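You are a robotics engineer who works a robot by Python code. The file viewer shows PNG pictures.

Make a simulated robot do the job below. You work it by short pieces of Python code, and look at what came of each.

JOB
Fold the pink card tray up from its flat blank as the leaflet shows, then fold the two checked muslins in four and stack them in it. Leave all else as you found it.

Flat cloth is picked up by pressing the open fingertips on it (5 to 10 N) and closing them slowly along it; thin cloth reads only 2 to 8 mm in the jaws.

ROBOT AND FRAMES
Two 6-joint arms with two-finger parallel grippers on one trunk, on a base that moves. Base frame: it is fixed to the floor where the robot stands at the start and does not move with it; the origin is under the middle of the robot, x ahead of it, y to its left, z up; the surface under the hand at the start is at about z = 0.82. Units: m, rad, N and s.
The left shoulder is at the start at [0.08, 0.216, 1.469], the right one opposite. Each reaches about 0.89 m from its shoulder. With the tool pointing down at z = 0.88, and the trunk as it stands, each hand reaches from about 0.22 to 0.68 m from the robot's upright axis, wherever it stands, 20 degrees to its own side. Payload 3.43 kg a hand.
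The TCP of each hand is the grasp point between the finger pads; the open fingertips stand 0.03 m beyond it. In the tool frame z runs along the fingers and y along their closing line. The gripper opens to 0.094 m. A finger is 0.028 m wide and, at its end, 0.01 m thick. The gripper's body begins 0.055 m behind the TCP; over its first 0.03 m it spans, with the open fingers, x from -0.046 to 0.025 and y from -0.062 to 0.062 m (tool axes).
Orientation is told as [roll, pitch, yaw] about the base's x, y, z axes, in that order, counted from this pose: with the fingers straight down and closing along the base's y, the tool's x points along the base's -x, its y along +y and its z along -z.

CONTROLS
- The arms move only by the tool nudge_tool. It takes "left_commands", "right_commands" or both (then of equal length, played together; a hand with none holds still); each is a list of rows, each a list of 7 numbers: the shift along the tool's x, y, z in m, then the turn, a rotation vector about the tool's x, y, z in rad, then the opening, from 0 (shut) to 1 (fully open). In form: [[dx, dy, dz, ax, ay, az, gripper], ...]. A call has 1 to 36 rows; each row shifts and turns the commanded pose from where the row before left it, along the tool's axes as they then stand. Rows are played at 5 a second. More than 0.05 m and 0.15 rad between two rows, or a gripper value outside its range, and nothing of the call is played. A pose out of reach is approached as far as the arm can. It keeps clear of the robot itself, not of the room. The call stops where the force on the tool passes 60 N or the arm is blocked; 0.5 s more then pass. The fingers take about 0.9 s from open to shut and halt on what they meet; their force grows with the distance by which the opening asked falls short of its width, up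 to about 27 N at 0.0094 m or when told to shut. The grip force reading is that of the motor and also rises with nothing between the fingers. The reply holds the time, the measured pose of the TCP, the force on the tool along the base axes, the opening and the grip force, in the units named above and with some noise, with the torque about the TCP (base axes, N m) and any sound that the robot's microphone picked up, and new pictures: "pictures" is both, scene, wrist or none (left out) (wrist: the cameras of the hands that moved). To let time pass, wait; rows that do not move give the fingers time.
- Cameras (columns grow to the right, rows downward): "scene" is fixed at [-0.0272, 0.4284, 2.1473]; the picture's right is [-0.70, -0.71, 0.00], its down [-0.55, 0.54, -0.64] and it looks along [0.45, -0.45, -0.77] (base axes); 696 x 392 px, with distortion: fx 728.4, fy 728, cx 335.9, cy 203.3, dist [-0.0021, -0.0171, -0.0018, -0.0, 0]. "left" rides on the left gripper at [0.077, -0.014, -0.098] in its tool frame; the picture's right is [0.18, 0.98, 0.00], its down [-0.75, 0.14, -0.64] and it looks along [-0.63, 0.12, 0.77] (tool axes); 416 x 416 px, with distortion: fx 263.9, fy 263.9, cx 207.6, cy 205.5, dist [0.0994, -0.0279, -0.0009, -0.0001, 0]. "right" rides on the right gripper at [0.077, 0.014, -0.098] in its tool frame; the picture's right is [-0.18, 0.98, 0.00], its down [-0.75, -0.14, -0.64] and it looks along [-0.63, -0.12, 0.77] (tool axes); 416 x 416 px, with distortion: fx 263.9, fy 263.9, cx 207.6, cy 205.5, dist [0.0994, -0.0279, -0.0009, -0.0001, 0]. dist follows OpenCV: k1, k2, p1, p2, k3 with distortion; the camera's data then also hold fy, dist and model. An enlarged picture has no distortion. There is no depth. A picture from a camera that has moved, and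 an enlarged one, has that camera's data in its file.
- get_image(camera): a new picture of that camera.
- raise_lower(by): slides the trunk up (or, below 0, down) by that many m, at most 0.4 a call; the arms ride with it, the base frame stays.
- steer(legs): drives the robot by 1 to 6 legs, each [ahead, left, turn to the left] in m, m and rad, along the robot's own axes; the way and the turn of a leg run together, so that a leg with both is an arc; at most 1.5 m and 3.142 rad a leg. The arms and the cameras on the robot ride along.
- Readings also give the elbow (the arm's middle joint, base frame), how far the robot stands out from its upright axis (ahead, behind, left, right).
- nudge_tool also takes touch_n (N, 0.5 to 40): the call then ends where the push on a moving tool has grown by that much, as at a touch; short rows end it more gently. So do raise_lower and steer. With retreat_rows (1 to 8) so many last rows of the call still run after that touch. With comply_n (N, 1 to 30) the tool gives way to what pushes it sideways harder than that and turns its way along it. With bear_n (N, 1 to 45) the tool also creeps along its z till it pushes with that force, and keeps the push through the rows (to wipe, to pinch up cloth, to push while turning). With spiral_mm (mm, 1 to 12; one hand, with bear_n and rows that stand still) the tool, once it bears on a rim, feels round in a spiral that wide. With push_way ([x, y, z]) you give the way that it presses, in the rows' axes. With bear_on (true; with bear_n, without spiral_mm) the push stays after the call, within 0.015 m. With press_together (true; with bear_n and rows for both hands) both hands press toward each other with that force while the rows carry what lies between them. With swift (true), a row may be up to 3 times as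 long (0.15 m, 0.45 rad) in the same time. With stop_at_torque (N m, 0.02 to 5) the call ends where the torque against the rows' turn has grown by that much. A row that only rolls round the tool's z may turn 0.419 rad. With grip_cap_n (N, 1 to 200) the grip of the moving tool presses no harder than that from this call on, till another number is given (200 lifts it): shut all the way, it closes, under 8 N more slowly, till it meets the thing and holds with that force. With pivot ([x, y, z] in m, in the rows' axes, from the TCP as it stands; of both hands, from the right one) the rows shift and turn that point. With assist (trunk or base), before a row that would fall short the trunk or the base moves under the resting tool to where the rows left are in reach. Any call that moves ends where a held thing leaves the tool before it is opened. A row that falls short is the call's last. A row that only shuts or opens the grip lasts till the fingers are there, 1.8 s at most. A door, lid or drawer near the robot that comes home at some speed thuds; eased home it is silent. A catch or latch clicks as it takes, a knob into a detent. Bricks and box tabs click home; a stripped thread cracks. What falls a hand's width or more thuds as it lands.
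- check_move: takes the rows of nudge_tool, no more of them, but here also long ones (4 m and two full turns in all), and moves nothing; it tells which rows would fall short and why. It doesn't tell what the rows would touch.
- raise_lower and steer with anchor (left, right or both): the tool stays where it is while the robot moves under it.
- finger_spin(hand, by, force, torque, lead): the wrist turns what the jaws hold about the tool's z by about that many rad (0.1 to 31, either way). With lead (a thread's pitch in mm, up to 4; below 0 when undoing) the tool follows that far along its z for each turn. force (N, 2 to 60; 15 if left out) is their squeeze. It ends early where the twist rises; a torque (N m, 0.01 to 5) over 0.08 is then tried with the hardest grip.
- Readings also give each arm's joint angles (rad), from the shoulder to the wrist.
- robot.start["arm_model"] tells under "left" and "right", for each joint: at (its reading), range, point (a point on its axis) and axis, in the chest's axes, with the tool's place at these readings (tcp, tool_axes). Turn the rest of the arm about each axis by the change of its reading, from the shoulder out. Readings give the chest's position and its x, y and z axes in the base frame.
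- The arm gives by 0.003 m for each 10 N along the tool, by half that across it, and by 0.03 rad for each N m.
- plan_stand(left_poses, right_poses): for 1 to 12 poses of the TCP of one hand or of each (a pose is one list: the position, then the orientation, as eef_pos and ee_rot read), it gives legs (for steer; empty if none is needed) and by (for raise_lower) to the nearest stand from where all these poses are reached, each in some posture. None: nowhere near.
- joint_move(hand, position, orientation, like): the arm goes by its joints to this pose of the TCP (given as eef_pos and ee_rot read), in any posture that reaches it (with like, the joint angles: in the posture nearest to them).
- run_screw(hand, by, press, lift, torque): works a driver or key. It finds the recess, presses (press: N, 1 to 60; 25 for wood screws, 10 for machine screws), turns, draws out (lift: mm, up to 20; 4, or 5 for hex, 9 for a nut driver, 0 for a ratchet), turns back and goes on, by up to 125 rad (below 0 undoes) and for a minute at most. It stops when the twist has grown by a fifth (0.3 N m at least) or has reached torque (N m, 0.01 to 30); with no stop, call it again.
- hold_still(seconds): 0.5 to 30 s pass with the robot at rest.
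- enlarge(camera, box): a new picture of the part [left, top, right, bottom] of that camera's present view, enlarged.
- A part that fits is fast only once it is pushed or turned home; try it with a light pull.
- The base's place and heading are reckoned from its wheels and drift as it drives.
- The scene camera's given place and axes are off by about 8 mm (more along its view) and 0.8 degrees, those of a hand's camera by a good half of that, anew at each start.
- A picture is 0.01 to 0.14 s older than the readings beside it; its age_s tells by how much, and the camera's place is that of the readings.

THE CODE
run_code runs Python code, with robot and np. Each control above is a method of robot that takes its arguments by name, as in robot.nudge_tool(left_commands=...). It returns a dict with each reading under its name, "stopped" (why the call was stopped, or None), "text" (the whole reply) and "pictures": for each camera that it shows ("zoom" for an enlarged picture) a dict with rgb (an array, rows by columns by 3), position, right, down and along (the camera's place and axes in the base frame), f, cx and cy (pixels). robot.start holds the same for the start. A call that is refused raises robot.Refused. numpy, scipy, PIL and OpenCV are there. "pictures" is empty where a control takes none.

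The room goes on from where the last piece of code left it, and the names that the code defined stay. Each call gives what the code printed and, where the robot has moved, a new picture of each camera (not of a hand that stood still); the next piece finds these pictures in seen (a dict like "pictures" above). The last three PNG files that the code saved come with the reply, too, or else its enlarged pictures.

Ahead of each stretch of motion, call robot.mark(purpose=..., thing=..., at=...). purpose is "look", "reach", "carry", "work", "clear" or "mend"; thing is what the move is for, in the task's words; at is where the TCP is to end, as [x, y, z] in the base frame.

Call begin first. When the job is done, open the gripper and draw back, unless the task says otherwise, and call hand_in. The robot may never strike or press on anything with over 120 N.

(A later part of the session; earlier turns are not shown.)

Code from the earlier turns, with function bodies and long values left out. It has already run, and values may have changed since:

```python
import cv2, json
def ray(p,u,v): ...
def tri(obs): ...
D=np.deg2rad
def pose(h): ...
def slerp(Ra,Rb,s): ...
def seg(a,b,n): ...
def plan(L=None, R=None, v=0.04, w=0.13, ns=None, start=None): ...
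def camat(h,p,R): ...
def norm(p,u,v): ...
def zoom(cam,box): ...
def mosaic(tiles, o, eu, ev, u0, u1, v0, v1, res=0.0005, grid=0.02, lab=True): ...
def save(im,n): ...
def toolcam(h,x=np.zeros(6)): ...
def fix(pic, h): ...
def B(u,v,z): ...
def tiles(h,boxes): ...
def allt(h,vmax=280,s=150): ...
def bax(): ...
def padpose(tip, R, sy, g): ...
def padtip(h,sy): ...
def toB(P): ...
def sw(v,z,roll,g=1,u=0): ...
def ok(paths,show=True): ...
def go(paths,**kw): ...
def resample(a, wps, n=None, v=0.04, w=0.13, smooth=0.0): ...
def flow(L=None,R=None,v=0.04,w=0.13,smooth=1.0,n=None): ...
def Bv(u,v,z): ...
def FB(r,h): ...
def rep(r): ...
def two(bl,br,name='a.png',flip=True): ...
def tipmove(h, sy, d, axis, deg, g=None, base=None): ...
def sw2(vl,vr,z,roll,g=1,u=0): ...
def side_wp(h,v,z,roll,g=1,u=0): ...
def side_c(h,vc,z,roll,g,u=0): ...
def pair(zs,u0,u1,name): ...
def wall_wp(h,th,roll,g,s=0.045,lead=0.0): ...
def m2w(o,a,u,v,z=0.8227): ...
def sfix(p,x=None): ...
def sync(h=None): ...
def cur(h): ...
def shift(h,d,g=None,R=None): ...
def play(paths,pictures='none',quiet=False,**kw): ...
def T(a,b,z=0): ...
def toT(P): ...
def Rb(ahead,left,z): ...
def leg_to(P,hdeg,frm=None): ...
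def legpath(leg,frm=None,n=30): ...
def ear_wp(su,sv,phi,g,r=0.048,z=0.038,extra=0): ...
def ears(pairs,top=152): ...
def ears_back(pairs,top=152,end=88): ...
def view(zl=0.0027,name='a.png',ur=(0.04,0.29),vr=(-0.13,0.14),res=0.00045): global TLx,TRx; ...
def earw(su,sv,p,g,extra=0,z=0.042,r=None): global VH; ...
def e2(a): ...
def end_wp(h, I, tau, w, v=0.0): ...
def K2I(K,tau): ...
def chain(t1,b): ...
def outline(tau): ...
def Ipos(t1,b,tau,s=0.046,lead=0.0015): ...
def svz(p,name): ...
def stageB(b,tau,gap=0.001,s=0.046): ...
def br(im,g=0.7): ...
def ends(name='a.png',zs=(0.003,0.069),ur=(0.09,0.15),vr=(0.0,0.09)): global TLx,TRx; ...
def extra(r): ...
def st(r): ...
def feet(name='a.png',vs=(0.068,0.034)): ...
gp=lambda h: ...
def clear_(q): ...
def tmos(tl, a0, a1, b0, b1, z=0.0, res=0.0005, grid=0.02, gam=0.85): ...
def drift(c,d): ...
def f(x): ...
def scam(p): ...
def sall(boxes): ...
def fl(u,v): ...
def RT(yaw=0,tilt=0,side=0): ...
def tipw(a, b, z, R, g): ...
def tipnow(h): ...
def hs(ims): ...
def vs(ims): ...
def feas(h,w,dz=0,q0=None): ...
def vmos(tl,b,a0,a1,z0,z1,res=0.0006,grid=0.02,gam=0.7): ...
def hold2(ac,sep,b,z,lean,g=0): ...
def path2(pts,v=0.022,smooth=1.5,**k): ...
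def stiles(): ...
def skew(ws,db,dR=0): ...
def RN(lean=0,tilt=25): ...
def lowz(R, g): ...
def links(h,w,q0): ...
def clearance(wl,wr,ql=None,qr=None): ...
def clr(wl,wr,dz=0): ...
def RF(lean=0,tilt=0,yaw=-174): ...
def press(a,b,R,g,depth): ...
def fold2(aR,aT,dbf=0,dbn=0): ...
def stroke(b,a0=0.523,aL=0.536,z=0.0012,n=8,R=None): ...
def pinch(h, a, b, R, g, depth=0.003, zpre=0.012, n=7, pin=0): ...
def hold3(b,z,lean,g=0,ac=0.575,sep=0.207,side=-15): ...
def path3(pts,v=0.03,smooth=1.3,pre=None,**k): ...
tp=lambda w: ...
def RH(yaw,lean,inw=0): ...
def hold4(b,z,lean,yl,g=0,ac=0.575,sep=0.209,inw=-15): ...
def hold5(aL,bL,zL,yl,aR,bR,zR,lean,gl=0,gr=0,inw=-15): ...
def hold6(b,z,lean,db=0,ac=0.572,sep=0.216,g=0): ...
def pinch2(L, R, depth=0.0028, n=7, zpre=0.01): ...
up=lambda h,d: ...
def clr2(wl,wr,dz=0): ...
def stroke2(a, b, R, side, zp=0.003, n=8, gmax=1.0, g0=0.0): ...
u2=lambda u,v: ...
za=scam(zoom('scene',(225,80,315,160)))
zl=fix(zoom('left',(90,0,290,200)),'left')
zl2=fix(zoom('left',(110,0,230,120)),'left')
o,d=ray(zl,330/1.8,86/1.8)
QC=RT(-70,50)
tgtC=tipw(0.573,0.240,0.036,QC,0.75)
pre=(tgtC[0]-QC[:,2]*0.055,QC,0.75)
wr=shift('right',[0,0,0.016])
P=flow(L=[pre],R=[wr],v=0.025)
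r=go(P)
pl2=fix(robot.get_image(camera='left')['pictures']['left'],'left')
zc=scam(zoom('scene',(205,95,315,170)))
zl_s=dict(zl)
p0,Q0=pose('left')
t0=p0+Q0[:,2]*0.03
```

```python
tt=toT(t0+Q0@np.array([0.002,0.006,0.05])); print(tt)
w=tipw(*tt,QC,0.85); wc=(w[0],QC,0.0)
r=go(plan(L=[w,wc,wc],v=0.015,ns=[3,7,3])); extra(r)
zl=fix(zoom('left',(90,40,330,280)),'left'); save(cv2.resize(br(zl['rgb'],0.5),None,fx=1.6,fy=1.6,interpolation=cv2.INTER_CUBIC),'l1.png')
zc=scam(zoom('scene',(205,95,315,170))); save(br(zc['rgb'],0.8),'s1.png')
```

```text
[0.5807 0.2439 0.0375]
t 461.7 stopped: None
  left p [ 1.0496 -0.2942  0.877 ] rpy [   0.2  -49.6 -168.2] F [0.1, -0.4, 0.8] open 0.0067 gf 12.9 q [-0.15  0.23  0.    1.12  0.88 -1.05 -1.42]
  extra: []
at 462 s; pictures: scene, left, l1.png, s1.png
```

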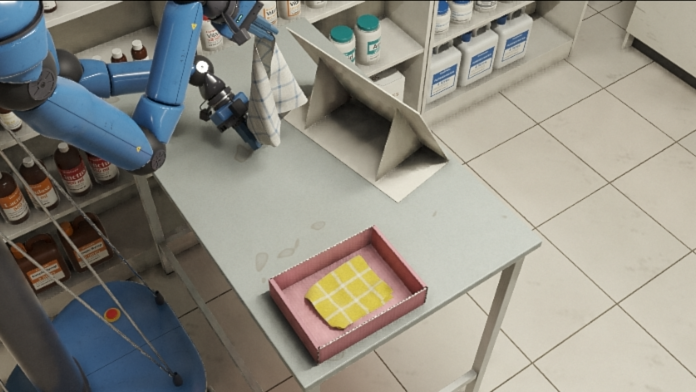

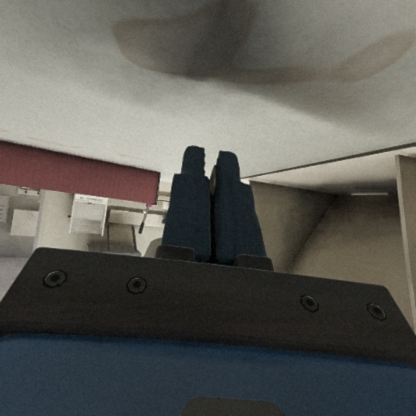

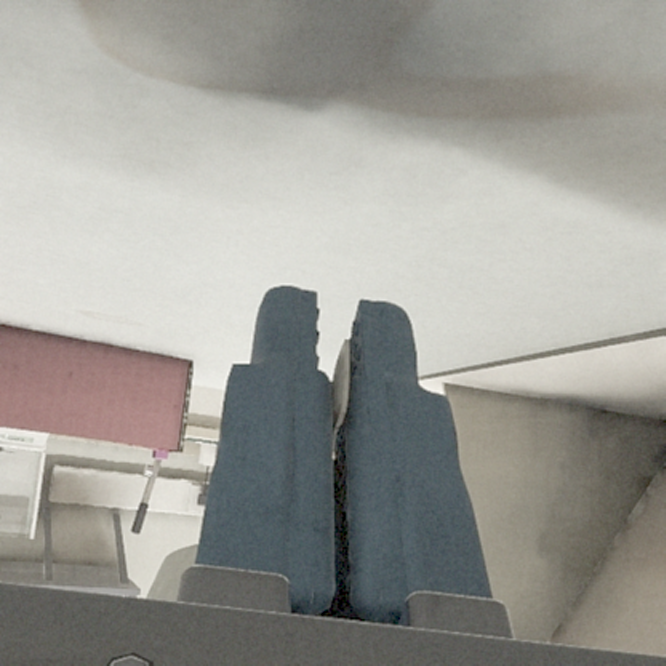

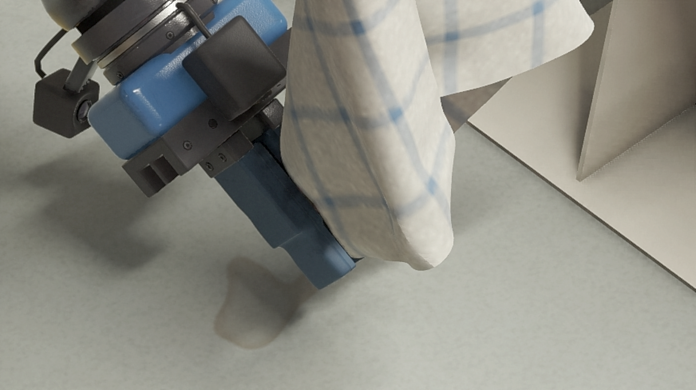

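```python
Lw=[];Rw=[]
for s in (0.33,0.66,1.0):
    th=D(83*(1-s)); L_=0.348-0.013*s; c=np.array([0.56+0.03*s,0.262-0.10*s,0.214+0.026*s]); d=np.array([np.cos(th),-0.1*(1-s),-np.sin(th)]); d/=np.linalg.norm(d)
    Lw.append(tipw(*(c+d*L_/2),slerp(QC,RH(-90,22,-8),s),0)); Rw.append(tipw(*(c-d*L_/2),RH(90,44-20*s,0),0))
P=flow(L=Lw,R=Rw,v=0.028,smooth=0.8)
print([float(round(np.linalg.norm(tp(x)-tp(y)),3)) for x,y in zip(P['left'],P['right'])])
robot.mark(purpose='work',thing='white checked muslin, stretching it open',at=list(Lw[-1][0]))
r=go(P); extra(r)
zs=scam(zoom('scene',(130,20,350,220))); save(br(zs['rgb'],0.8),'s1.png')
```

```text
[0.346, 0.34, 0.339, 0.338, 0.333, 0.332, 0.333, 0.331, 0.327, 0.328, 0.335]
t 464.5 stopped: None
  left p [ 1.2187 -0.2305  1.0881] rpy [ 22.3  -7.2 168.9] F [0.7, -3.1, 1.4] open 0.0067 gf 13.0 q [-0.07  0.01  0.    2.27  0.12 -1.88 -1.47]
  right p [ 0.8825 -0.1832  1.0885] rpy [-24.   -0.3  -7.9] F [-2.1, 0.7, 0.3] open 0.0058 gf 26.8 q [-0.13 -0.01  0.    2.28 -0.05 -1.86 -1.46]
  extra: []
at 465 s; pictures: scene, right, left, s1.png
```

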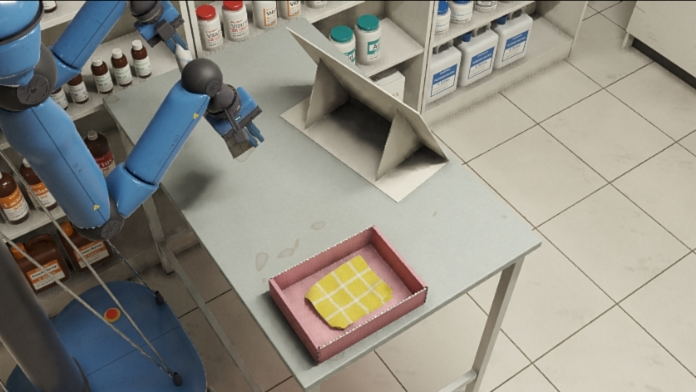

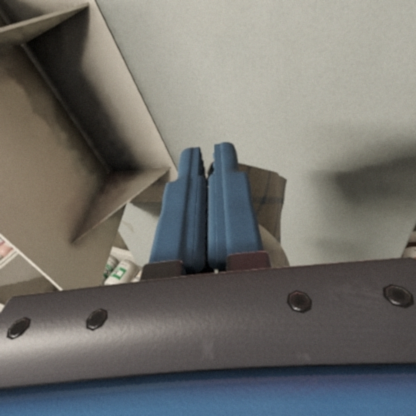

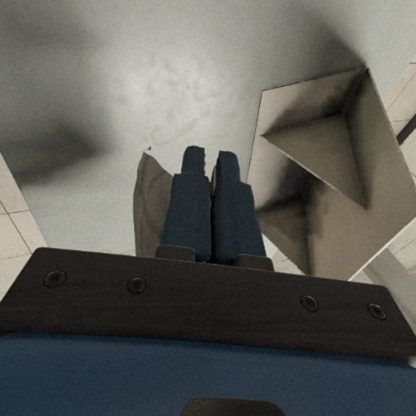

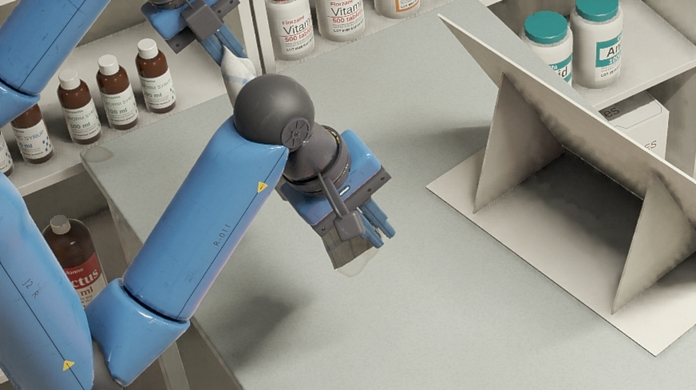

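```python
zl=fix(zoom('left',(110,130,240,260)),'left'); zr=fix(zoom('right',(190,135,320,265)),'right')
save(np.hstack([cv2.resize(br(x['rgb'],0.55),None,fx=1.6,fy=1.6,interpolation=cv2.INTER_CUBIC) for x in (zl,zr)]),'l1.png')
zc=scam(zoom('scene',(200,115,280,175))); save(br(zc['rgb'],0.7),'s1.png')
```

```text
at 466 s; pictures: l1.png, s1.png
```

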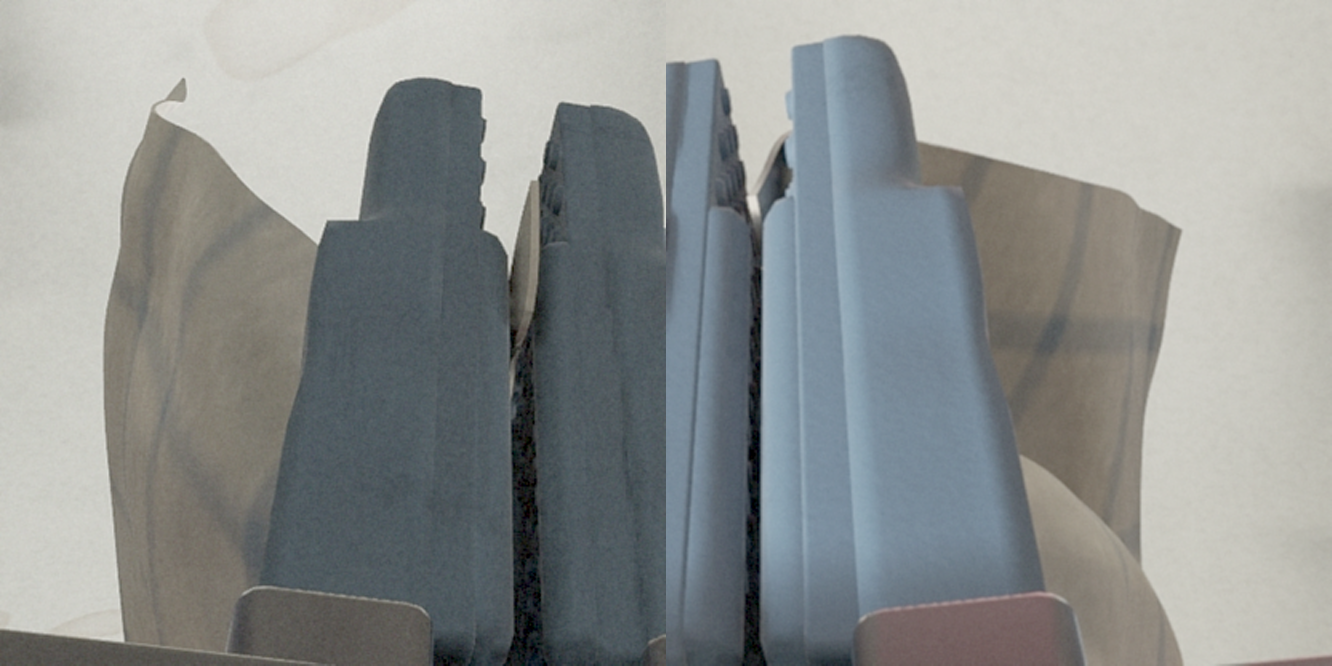

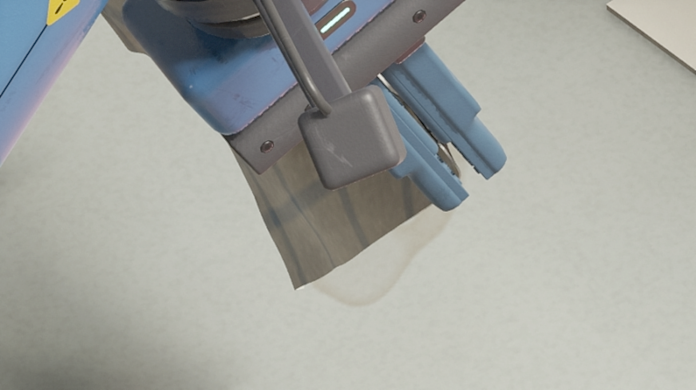

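```python
def holdD(b,z,lean,ac=0.59,sep=0.338): return tipw(ac+sep/2,b,z,RH(-90,lean,-8),0),tipw(ac-sep/2,b,z,RH(90,lean,0),0)
ws=[holdD(*p_) for p_ in [(0.27,0.235,27),(0.325,0.218,28),(0.25,0.185,27),(0.17,0.14,25),(0.10,0.078,22),(0.05,0.02,18)]]
robot.mark(purpose='work',thing='white checked muslin, laying out its corners',at=list(ws[-1][0][0]))
r=go(flow(L=[w[0] for w in ws],R=[w[1] for w in ws],v=0.04,smooth=0.8)); extra(r)
zs=scam(zoom('scene',(130,80,320,230))); save(br(zs['rgb'],0.85),'s1.png')
save(tmos([zs],0.38,0.82,0.0,0.34,z=0.002,res=0.0006),'m.png')
```

```text
t 468.9 stopped: None
  left p [ 1.2358 -0.1227  0.8683] rpy [ 18.2  -7.4 169.5] F [1.2, -0.5, 0.3] open 0.0067 gf 12.7 q [-0.1  -0.39  0.    1.92  0.11 -1.2  -1.52]
  right p [ 0.8964 -0.0743  0.8702] rpy [-18.1  -0.3  -8. ] F [-0.9, 0.3, 0.8] open 0.0058 gf 27.2 q [-0.19 -0.4   0.    1.93 -0.06 -1.23 -1.37]
  extra: []
at 469 s; pictures: scene, right, left, s1.png, m.png
```

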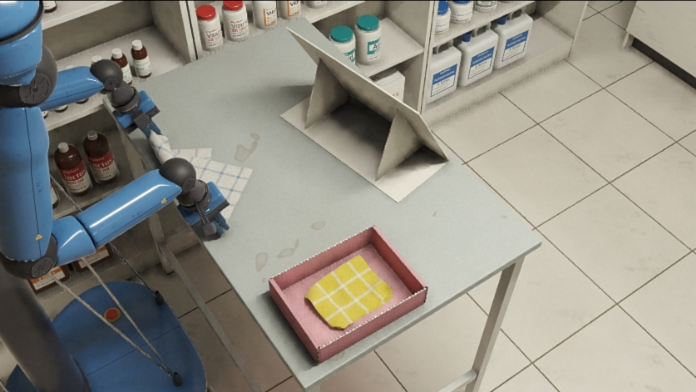

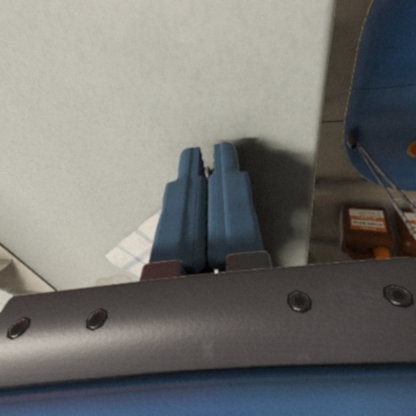

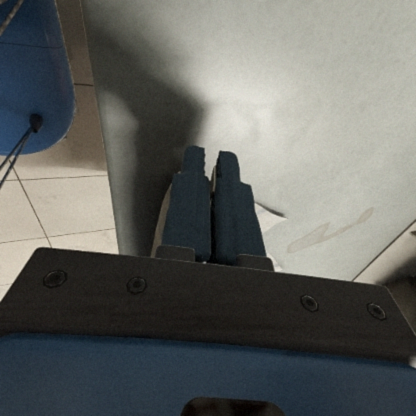

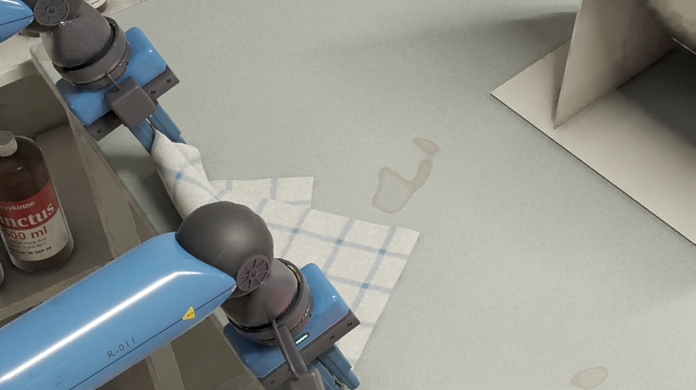

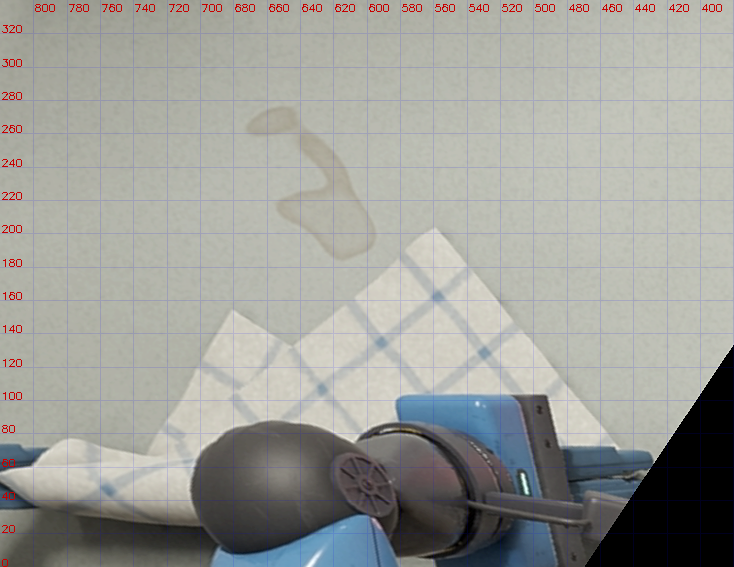

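```python
l0=cur('left'); lo=(l0[0],l0[1],0.45); QB=RT(-121,0,2)
Lw=[tipw(0.775,0.05,0.065,RH(-95,15,-6),0.45),tipw(0.69,0.135,0.055,QB,0.44)]
P={'left':seg(l0,lo,2)+[lo]+resample(lo,Lw,None,0.025,0.13,1.0)}
robot.mark(purpose='reach',thing='second corner of the white checked muslin',at=list(T(0.68,0.136,0.027)))
r=go(P); extra(r)
tl=tiles('left',[(x,y,x+150,y+150) for x in (50,150,250) for y in (0,120)])
save(tmos(tl,0.60,0.78,0.03,0.20,z=0.002,res=0.0003,grid=0.01),'m.png')
zl=fix(zoom('left',(60,20,340,300)),'left'); save(cv2.resize(br(zl['rgb'],0.9),None,fx=1.7,fy=1.7,interpolation=cv2.INTER_CUBIC),'l1.png')
```

```text
t 472.4 stopped: None
  left p [ 1.151  -0.2051  0.9056] rpy [  2.    0.2 141. ] F [-0.6, -0.9, 0.0] open 0.0418 gf 0.1 q [-0.32  0.06  0.    1.65  0.   -1.68 -1.8 ]
  extra: []
at 472 s; pictures: scene, left, m.png, l1.png
```

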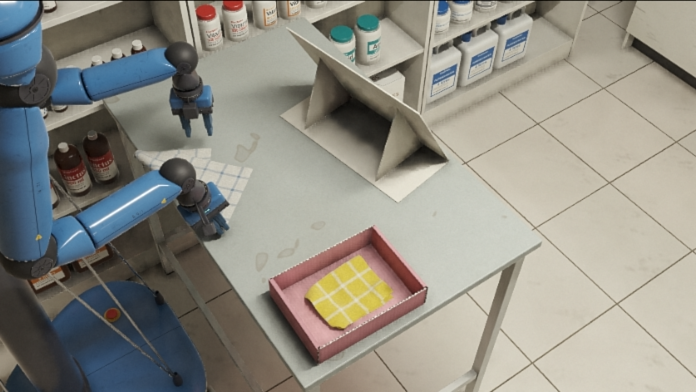

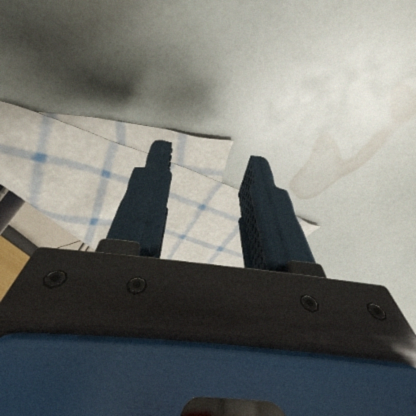

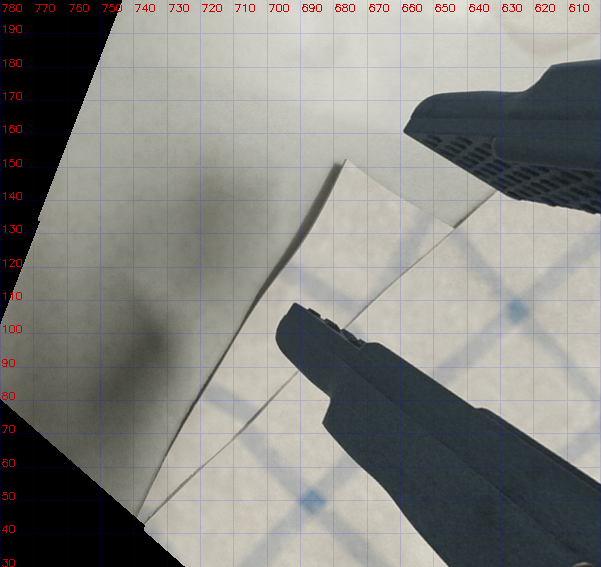

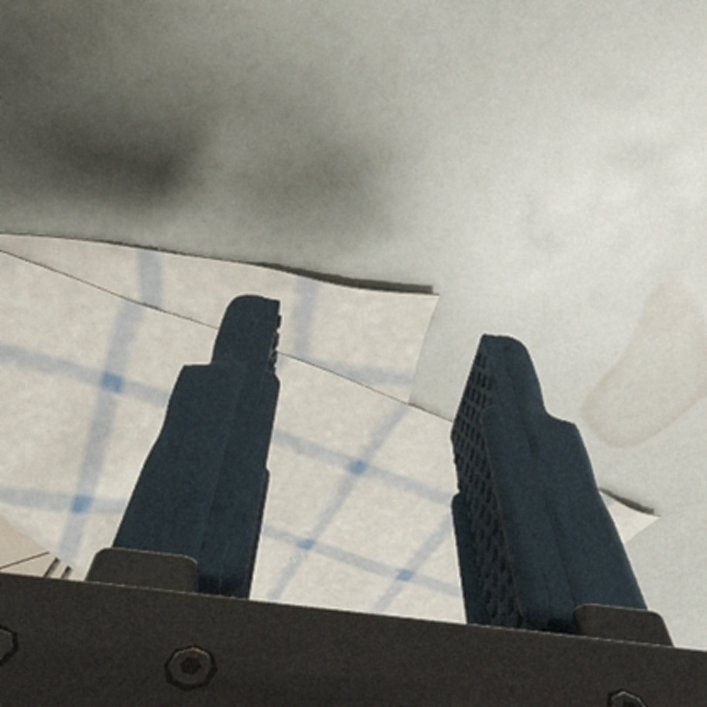

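```python
QB=RT(-122,0,-2)
r=pinch('left',0.6747,0.134,QB,0.415,depth=0.0028,n=7,pin=-0.6)
r=go(plan(L=[up('left',0.002),up('left',0.004),up('left',0.004)],ns=[2,1,2]))
zl=fix(zoom('left',(60,20,340,300)),'left'); save(cv2.resize(br(zl['rgb'],0.9),None,fx=1.7,fy=1.7,interpolation=cv2.INTER_CUBIC),'l1.png')
print(np.linalg.norm(tipnow('left')-tipnow('right')))
```

```text
pressed [0.1, -1.5, 7.2] [0.6763 0.135  0.0005]
t 475.6 stopped: None
  left p [ 1.1409 -0.1964  0.8511] rpy [ -1.7   0.2 140.2] F [-0.5, -2.4, 8.0] open 0.0022 gf 27.1 q [-0.36  0.1   0.    1.44 -0.01 -1.56 -1.77]
  extra: []
[0.681  0.1263 0.0007]
t 476.7 stopped: None
  left p [ 1.1421 -0.1949  0.8521] rpy [ -2.1   0.2 140.2] F [0.8, -2.6, 0.8] open 0.0022 gf 27.0 q [-0.36  0.09  0.    1.44 -0.01 -1.57 -1.77]
0.2717122135595256
at 477 s; pictures: scene, left, l1.png
```

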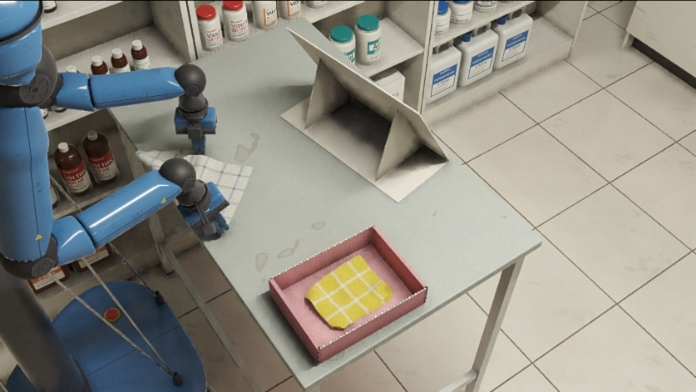

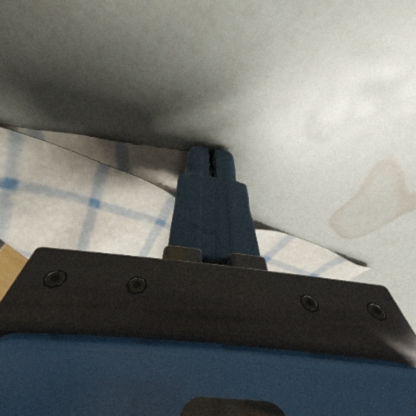

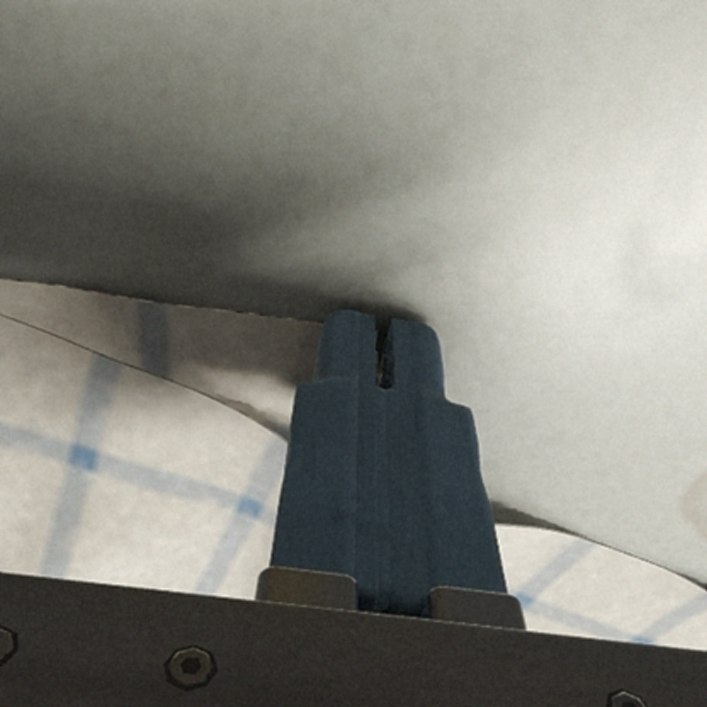

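```python
def holdW(b,z,lean,ac=0.575,sep=0.288,db=0,dz=0,g=0): return tipw(ac+sep/2,b+db,z+dz,RT(-90,0,lean),g),tipw(ac-sep/2,b,z,RH(90,lean,0),g)
w0=up('left',0.008)
ws=[(tipw(0.70,0.19,0.09,RT(-105,0,12),0),tipw(0.422,0.15,0.095,RH(93,22,0),0)),holdW(0.26,0.185,27,0.57,0.284,0.008,-0.006),holdW(0.32,0.232,30,dz=-0.007)]
n=12
P={'left':seg(cur('left'),w0,2)+resample(w0,[w[0] for w in ws],n,0.03,0.13,1.2),'right':[cur('right')]*2+resample(cur('right'),[w[1] for w in ws],n,0.03,0.13,1.2)}
print([float(round(np.linalg.norm(tp(x)-tp(y)),3)) for x,y in zip(P['left'],P['right'])])
robot.mark(purpose='work',thing='white checked muslin, hanging it open by two corners',at=list(ws[-1][0][0]))
r=go(P); extra(r)
zs=scam(zoom('scene',(170,20,390,220))); save(br(zs['rgb'],0.75),'s1.png')
```

```text
[0.271, 0.27, 0.272, 0.275, 0.277, 0.279, 0.281, 0.282, 0.283, 0.283, 0.284, 0.286, 0.287, 0.288]
t 480.1 stopped: None
  left p [ 1.1557 -0.3773  1.0718] rpy [ 30.3   0.3 172.3] F [0.1, -3.2, 2.9] open 0.0022 gf 27.2 q [-0.22  0.31  0.    1.76 -0.11 -1.56 -1.38]
  right p [ 0.8698 -0.3382  1.079 ] rpy [-29.6   0.   -7.8] F [0.2, 1.6, 0.6] open 0.0058 gf 26.8 q [-0.11  0.31  0.    1.8  -0.06 -1.59 -1.47]
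  extra: []
at 481 s; pictures: scene, right, left, s1.png
```

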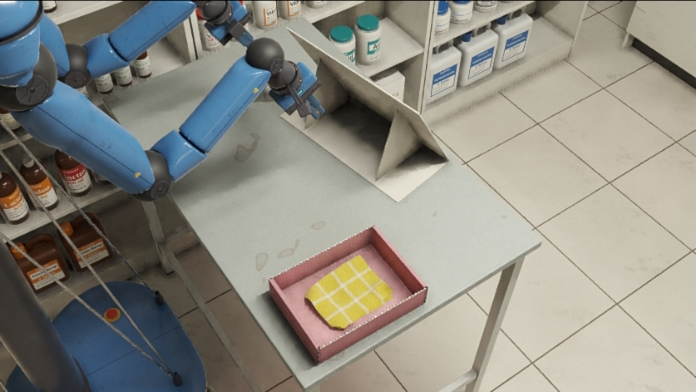

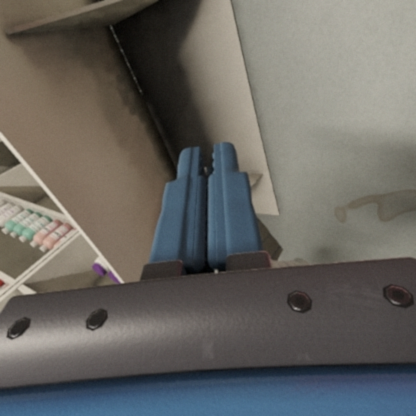

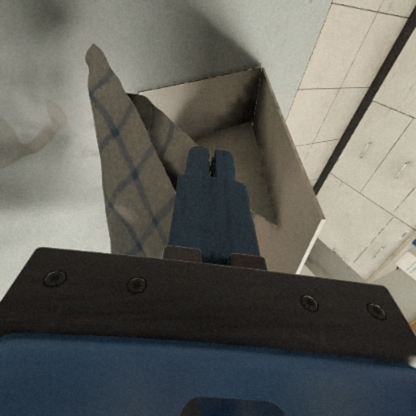

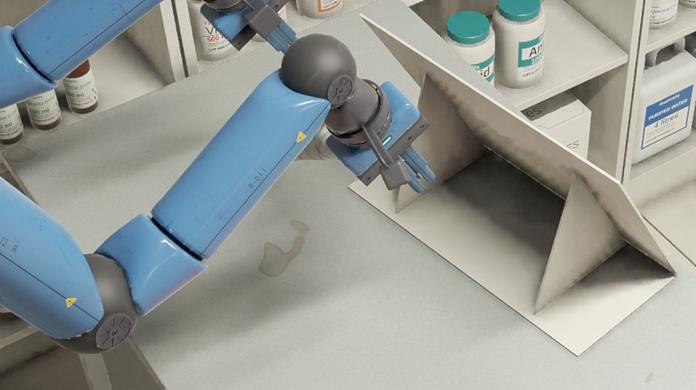

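```python
zl=fix(zoom('left',(60,30,300,270)),'left'); zr=fix(zoom('right',(170,130,320,280)),'right')
save(np.hstack([cv2.resize(br(x['rgb'],0.5),None,fx=1.8,fy=1.8,interpolation=cv2.INTER_CUBIC) for x in (zl,zr)]),'l1.png')
zc=scam(zoom('scene',(215,20,345,135))); save(br(zc['rgb'],0.7),'s1.png')
```

```text
at 482 s; pictures: l1.png, s1.png
```

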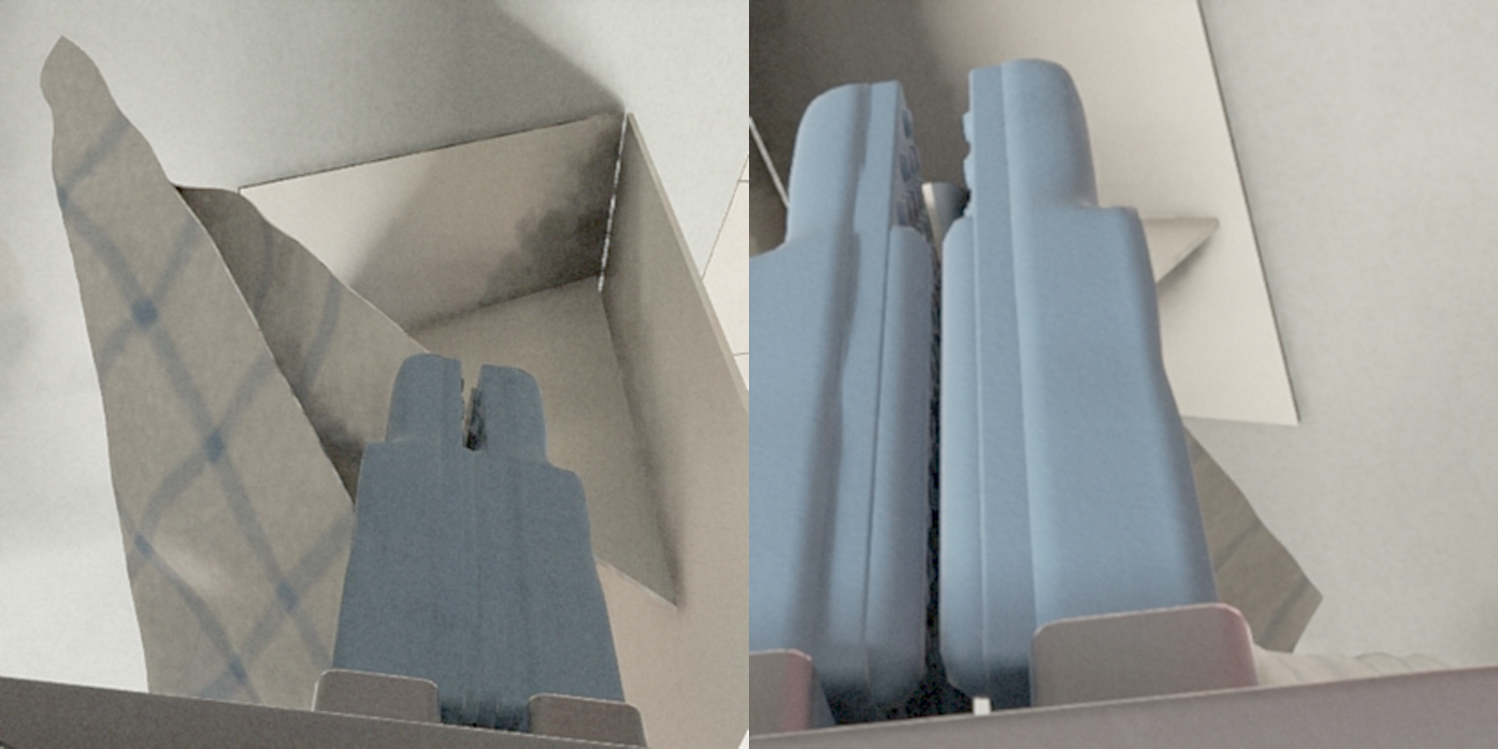

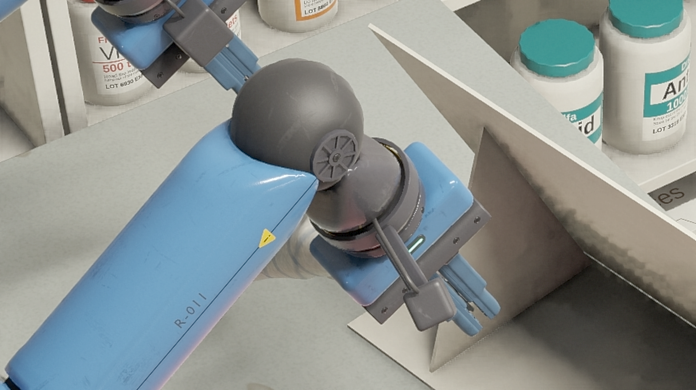

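```python
Lw=[tipw(0.675,0.315,0.15,RT(-85,22,20),0),tipw(0.585,0.30,0.085,RT(-75,45,8),0)]
Rw=[tipw(0.46,0.25,0.30,RH(90,34,8),0),tipw(0.52,0.185,0.33,RH(95,38,15),0)]
P=flow(L=Lw,R=Rw,v=0.03,smooth=0.8)
print([float(round(np.linalg.norm(tp(x)-tp(y)),3)) for x,y in zip(P['left'],P['right'])]); cl=[clr2(x,y) for x,y in zip(P['left'],P['right'])]; print(cl)
robot.mark(purpose='mend',thing='white checked muslin, corner hooked over the hem',at=list(Lw[-1][0]))
r=go(P); extra(r)
zs=scam(zoom('scene',(160,20,360,200))); save(br(zs['rgb'],0.8),'s1.png')
```

```text
[0.271, 0.264, 0.262, 0.26, 0.257, 0.263, 0.278]
[(0.19, 0.0), (0.195, 0.0), (0.205, 0.0), (0.21, 0.0), (0.211, 0.0), (0.205, 0.0), (0.2, 0.0)]
t 483.7 stopped: None
  left p [ 1.044  -0.3487  0.9285] rpy [ 12.  -45.  178.6] F [1.0, 3.8, 9.0] open 0.0022 gf 26.9 q [-0.15  0.34  0.    1.15  0.75 -1.12 -1.43]
  right p [ 0.9693 -0.2132  1.1714] rpy [-39.5  -8.4   5.2] F [1.7, -3.4, -6.0] open 0.0058 gf 26.8 q [-0.28  0.07  0.    2.4   0.08 -1.77 -1.42]
  extra: []
at 484 s; pictures: scene, right, left, s1.png
```

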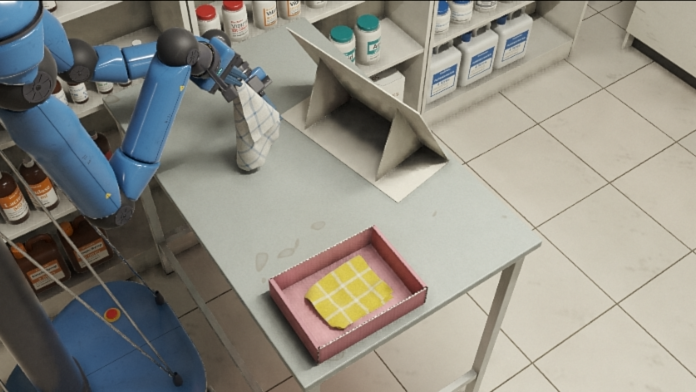

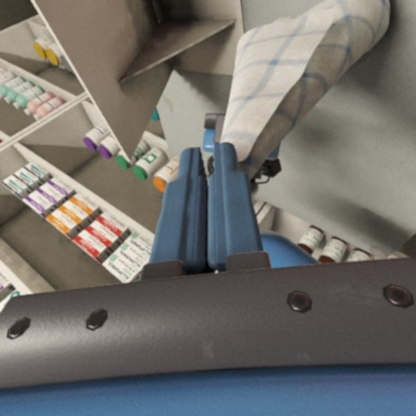

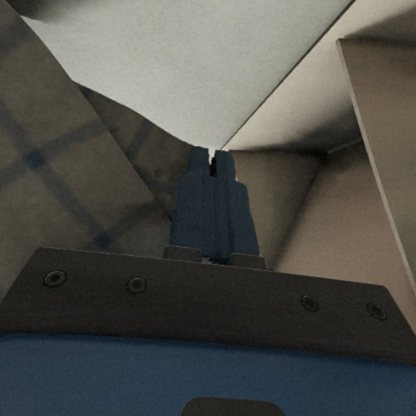

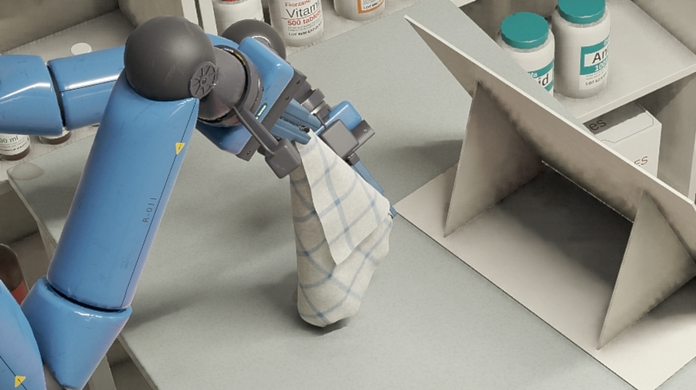

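```python
l0=cur('left'); lo=(l0[0]+np.array([0,0,0.006]),l0[1],0.4)
Lw=[tipw(0.66,0.27,0.125,RT(-65,47,5),0.42),tipw(0.70,0.19,0.15,RT(-40,52,0),0.45)]
Rw=[tipw(0.56,0.30,0.375,RH(95,42,10),0)]
Pl=seg(l0,lo,2)+[lo]+resample(lo,Lw,9,0.03,0.13,1.0); Pr=[cur('right')]*6+resample(cur('right'),Rw,6,0.03,0.13,1.0)
print([clr2(x,y) for x,y in zip(Pl[::2],Pr[::2])])
robot.mark(purpose='mend',thing='white checked muslin, changing to its outer corner',at=list(Lw[-1][0]))
r=go({'left':Pl,'right':Pr}); extra(r)
robot.hold_still(seconds=1.0)
za=scam(zoom('scene',(215,15,345,165))); save(cv2.resize(br(za['rgb'],0.85),None,fx=1.5,fy=1.5,interpolation=cv2.INTER_CUBIC),'s1.png')
pl=fix(robot.get_image(camera='left')['pictures']['left'],'left'); pr=fix(robot.get_image(camera='right')['pictures']['right'],'right')
save(np.hstack([cv2.resize(br(x['rgb'],0.6),None,fx=2,fy=2,interpolation=cv2.INTER_CUBIC) for x in (pl,pr)]),'l1.png')
```

```text
[(0.199, 0.0), (0.198, 0.0), (0.22, 0.0), (0.217, 0.0), (0.204, 0.0), (0.206, 0.0)]
t 487.4 stopped: None
  left p [ 1.171  -0.245   0.9894] rpy [   0.7  -52.2 -138.3] F [0.4, -3.7, 1.9] open 0.0407 gf 0.1 q [ 0.02 -0.22  0.    1.95  0.64 -1.06 -0.84]
  right p [ 0.9958 -0.3308  1.2182] rpy [-42.5  -4.2   2.4] F [-0.2, 2.5, 1.9] open 0.0058 gf 26.7 q [-0.35  0.4   0.    2.07 -0.06 -1.73 -1.4 ]
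  extra: []
at 491 s; pictures: scene, right, left, s1.png, l1.png
```

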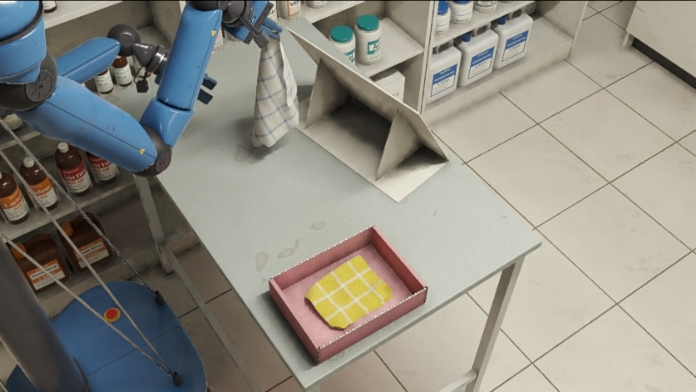

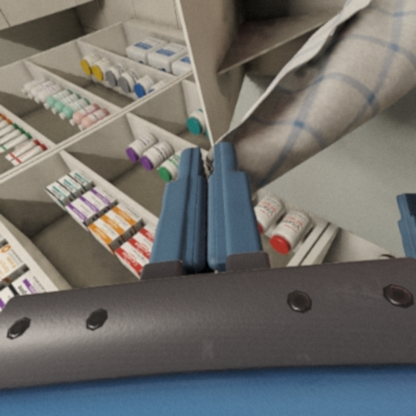

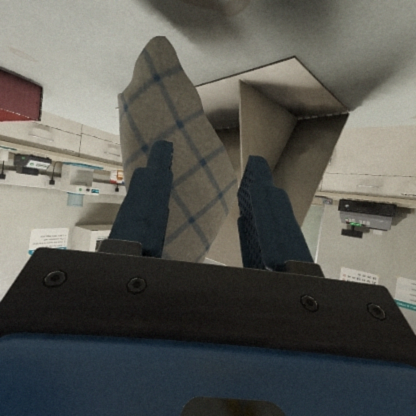

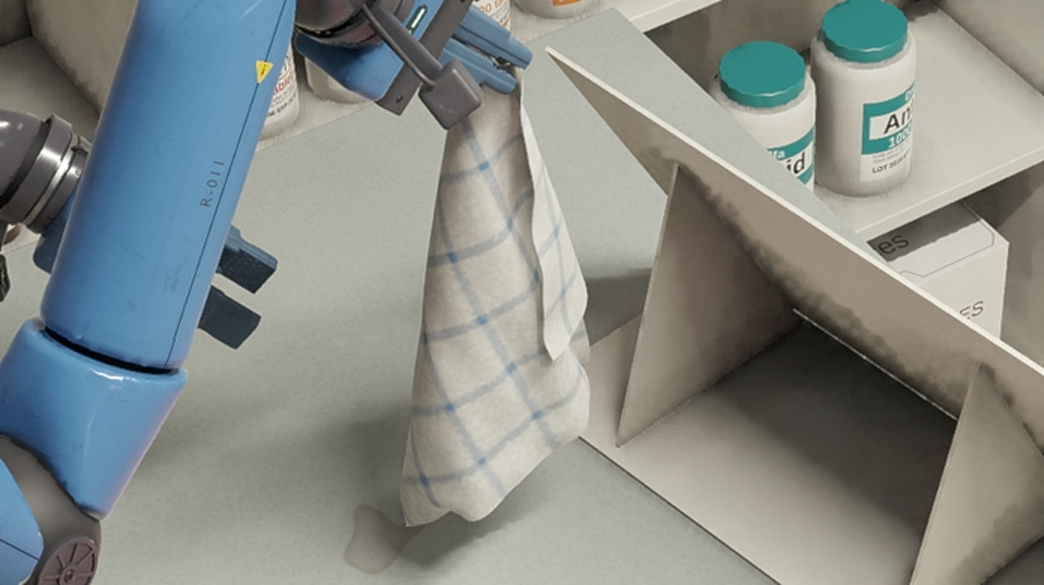

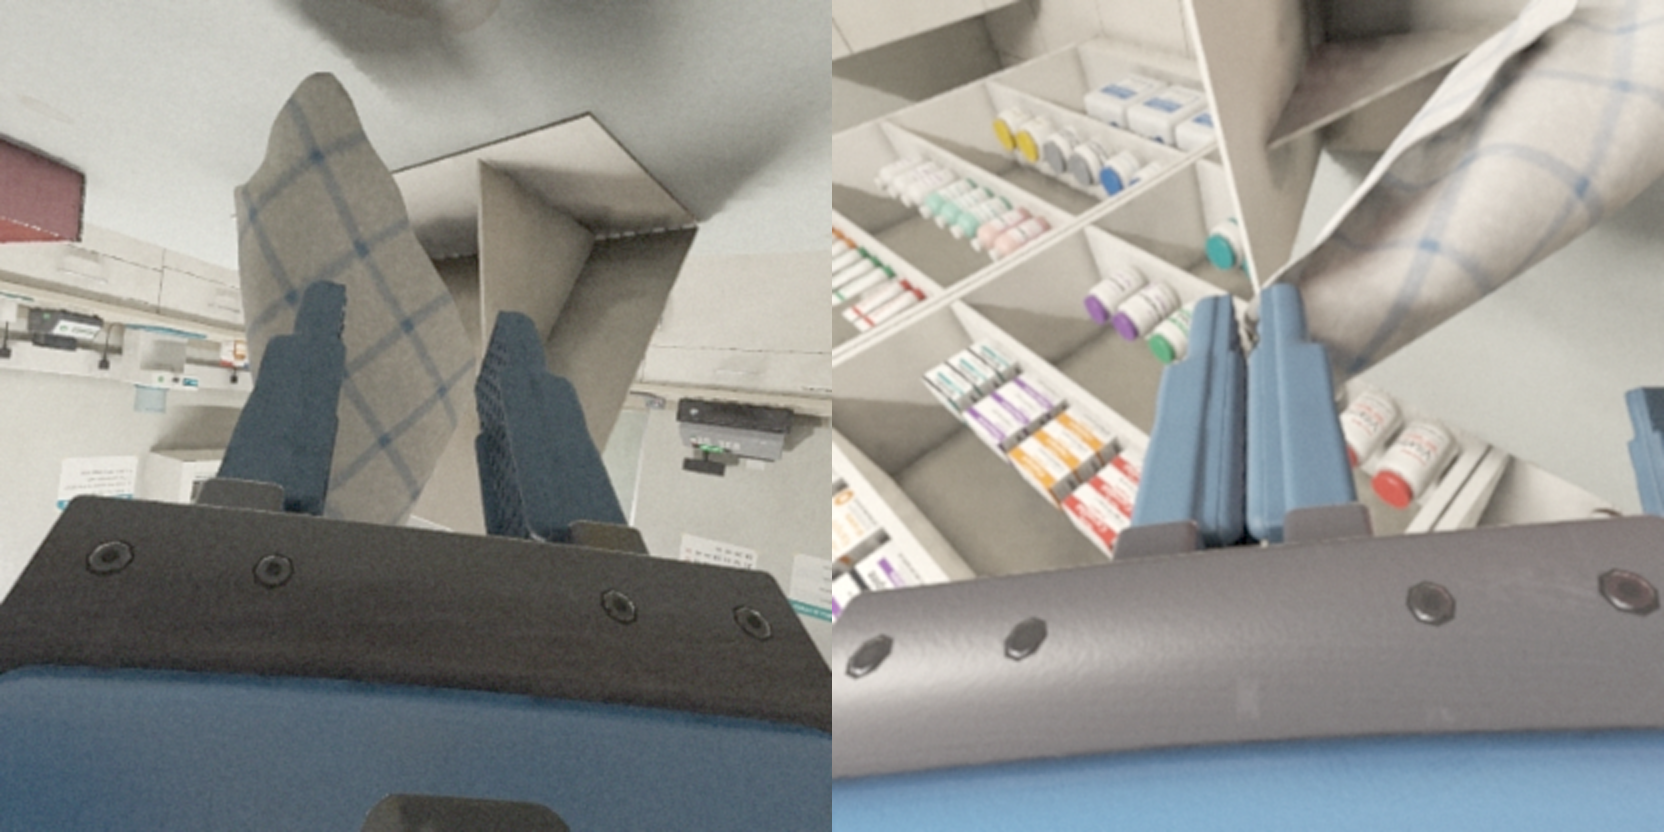

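```python
zc=scam(zoom('scene',(255,65,320,125))); zr=fix(zoom('right',(296,0,416,120)),'right')
save(cv2.resize(br(zc['rgb'],1.0),None,fx=1.5,fy=1.5,interpolation=cv2.INTER_CUBIC),'s1.png'); save(cv2.resize(br(zr['rgb'],0.9),None,fx=2,fy=2,interpolation=cv2.INTER_CUBIC),'r1.png')
X,e=tri([(za,553/1.5,358/1.5),(pr,743/2,3/2)]); print(np.round(toT(X),3),e, np.linalg.norm(toT(X)-tipnow('right')))
```

```text
[0.545 0.308 0.167] [np.float64(0.0011486309635073025), np.float64(0.001148630963507592)] 0.20915369202267037
at 492 s; pictures: s1.png, r1.png
```

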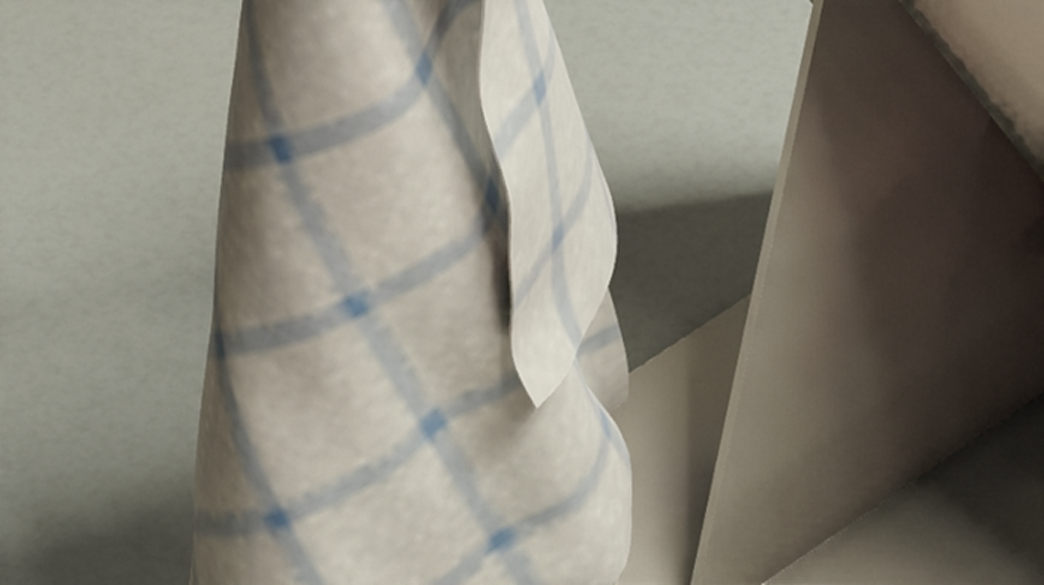

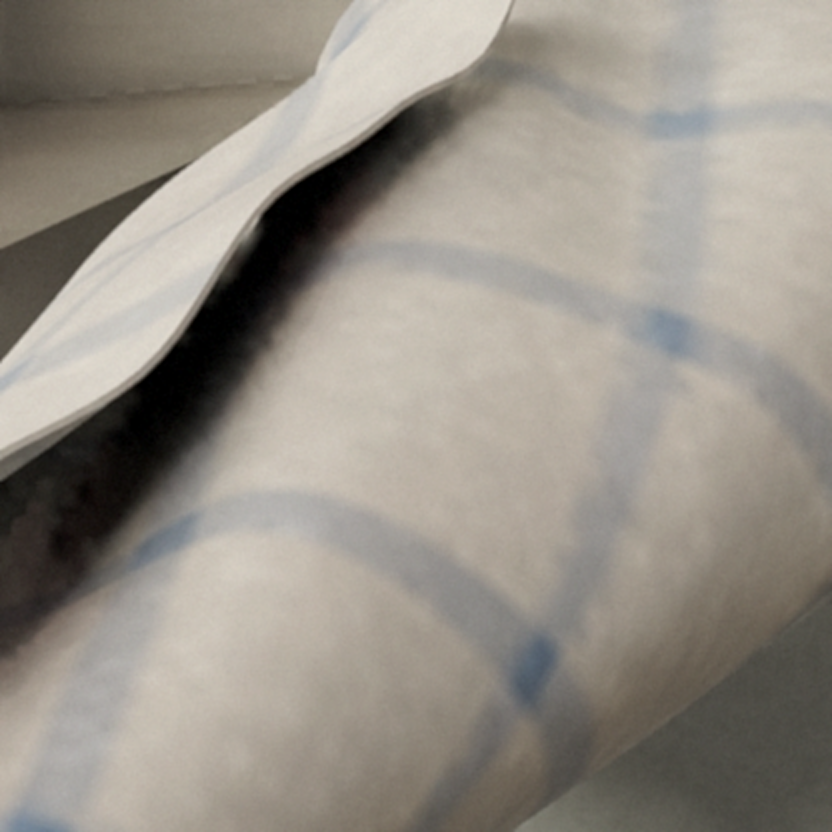

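```python
pts={}
for nm,(a_,b_) in dict(D=((537,407),(517,-15)),e1=((513,305),(345,150)),e2=((497,155),(222,268)),c1=((557,240),(305,100)),B1=((433,423),(678,124)),B2=((357,305),(667,330)),B3=((425,72),(165,543)),B4=((280,150),(533,668))).items():
    X,e=tri([(zc,a_[0]/1.5,a_[1]/1.5),(zr,b_[0]/2,b_[1]/2)]); pts[nm]=toT(X); print(nm,np.round(toT(X),3),np.round(e,4))
```

```text
D [0.54  0.308 0.172] [0.0008 0.0008]
e1 [0.551 0.312 0.196] [0.0031 0.0031]
e2 [0.543 0.303 0.25 ] [0.0009 0.0009]
c1 [0.537 0.312 0.224] [0.0015 0.0015]
B1 [0.552 0.287 0.168] [0.0013 0.0013]
B2 [0.557 0.272 0.209] [0.0013 0.0013]
B3 [0.562 0.297 0.264] [0.0013 0.0013]
B4 [0.574 0.265 0.247] [0.0015 0.0015]
at 492 s; pictures: none, as the robot has not moved
```

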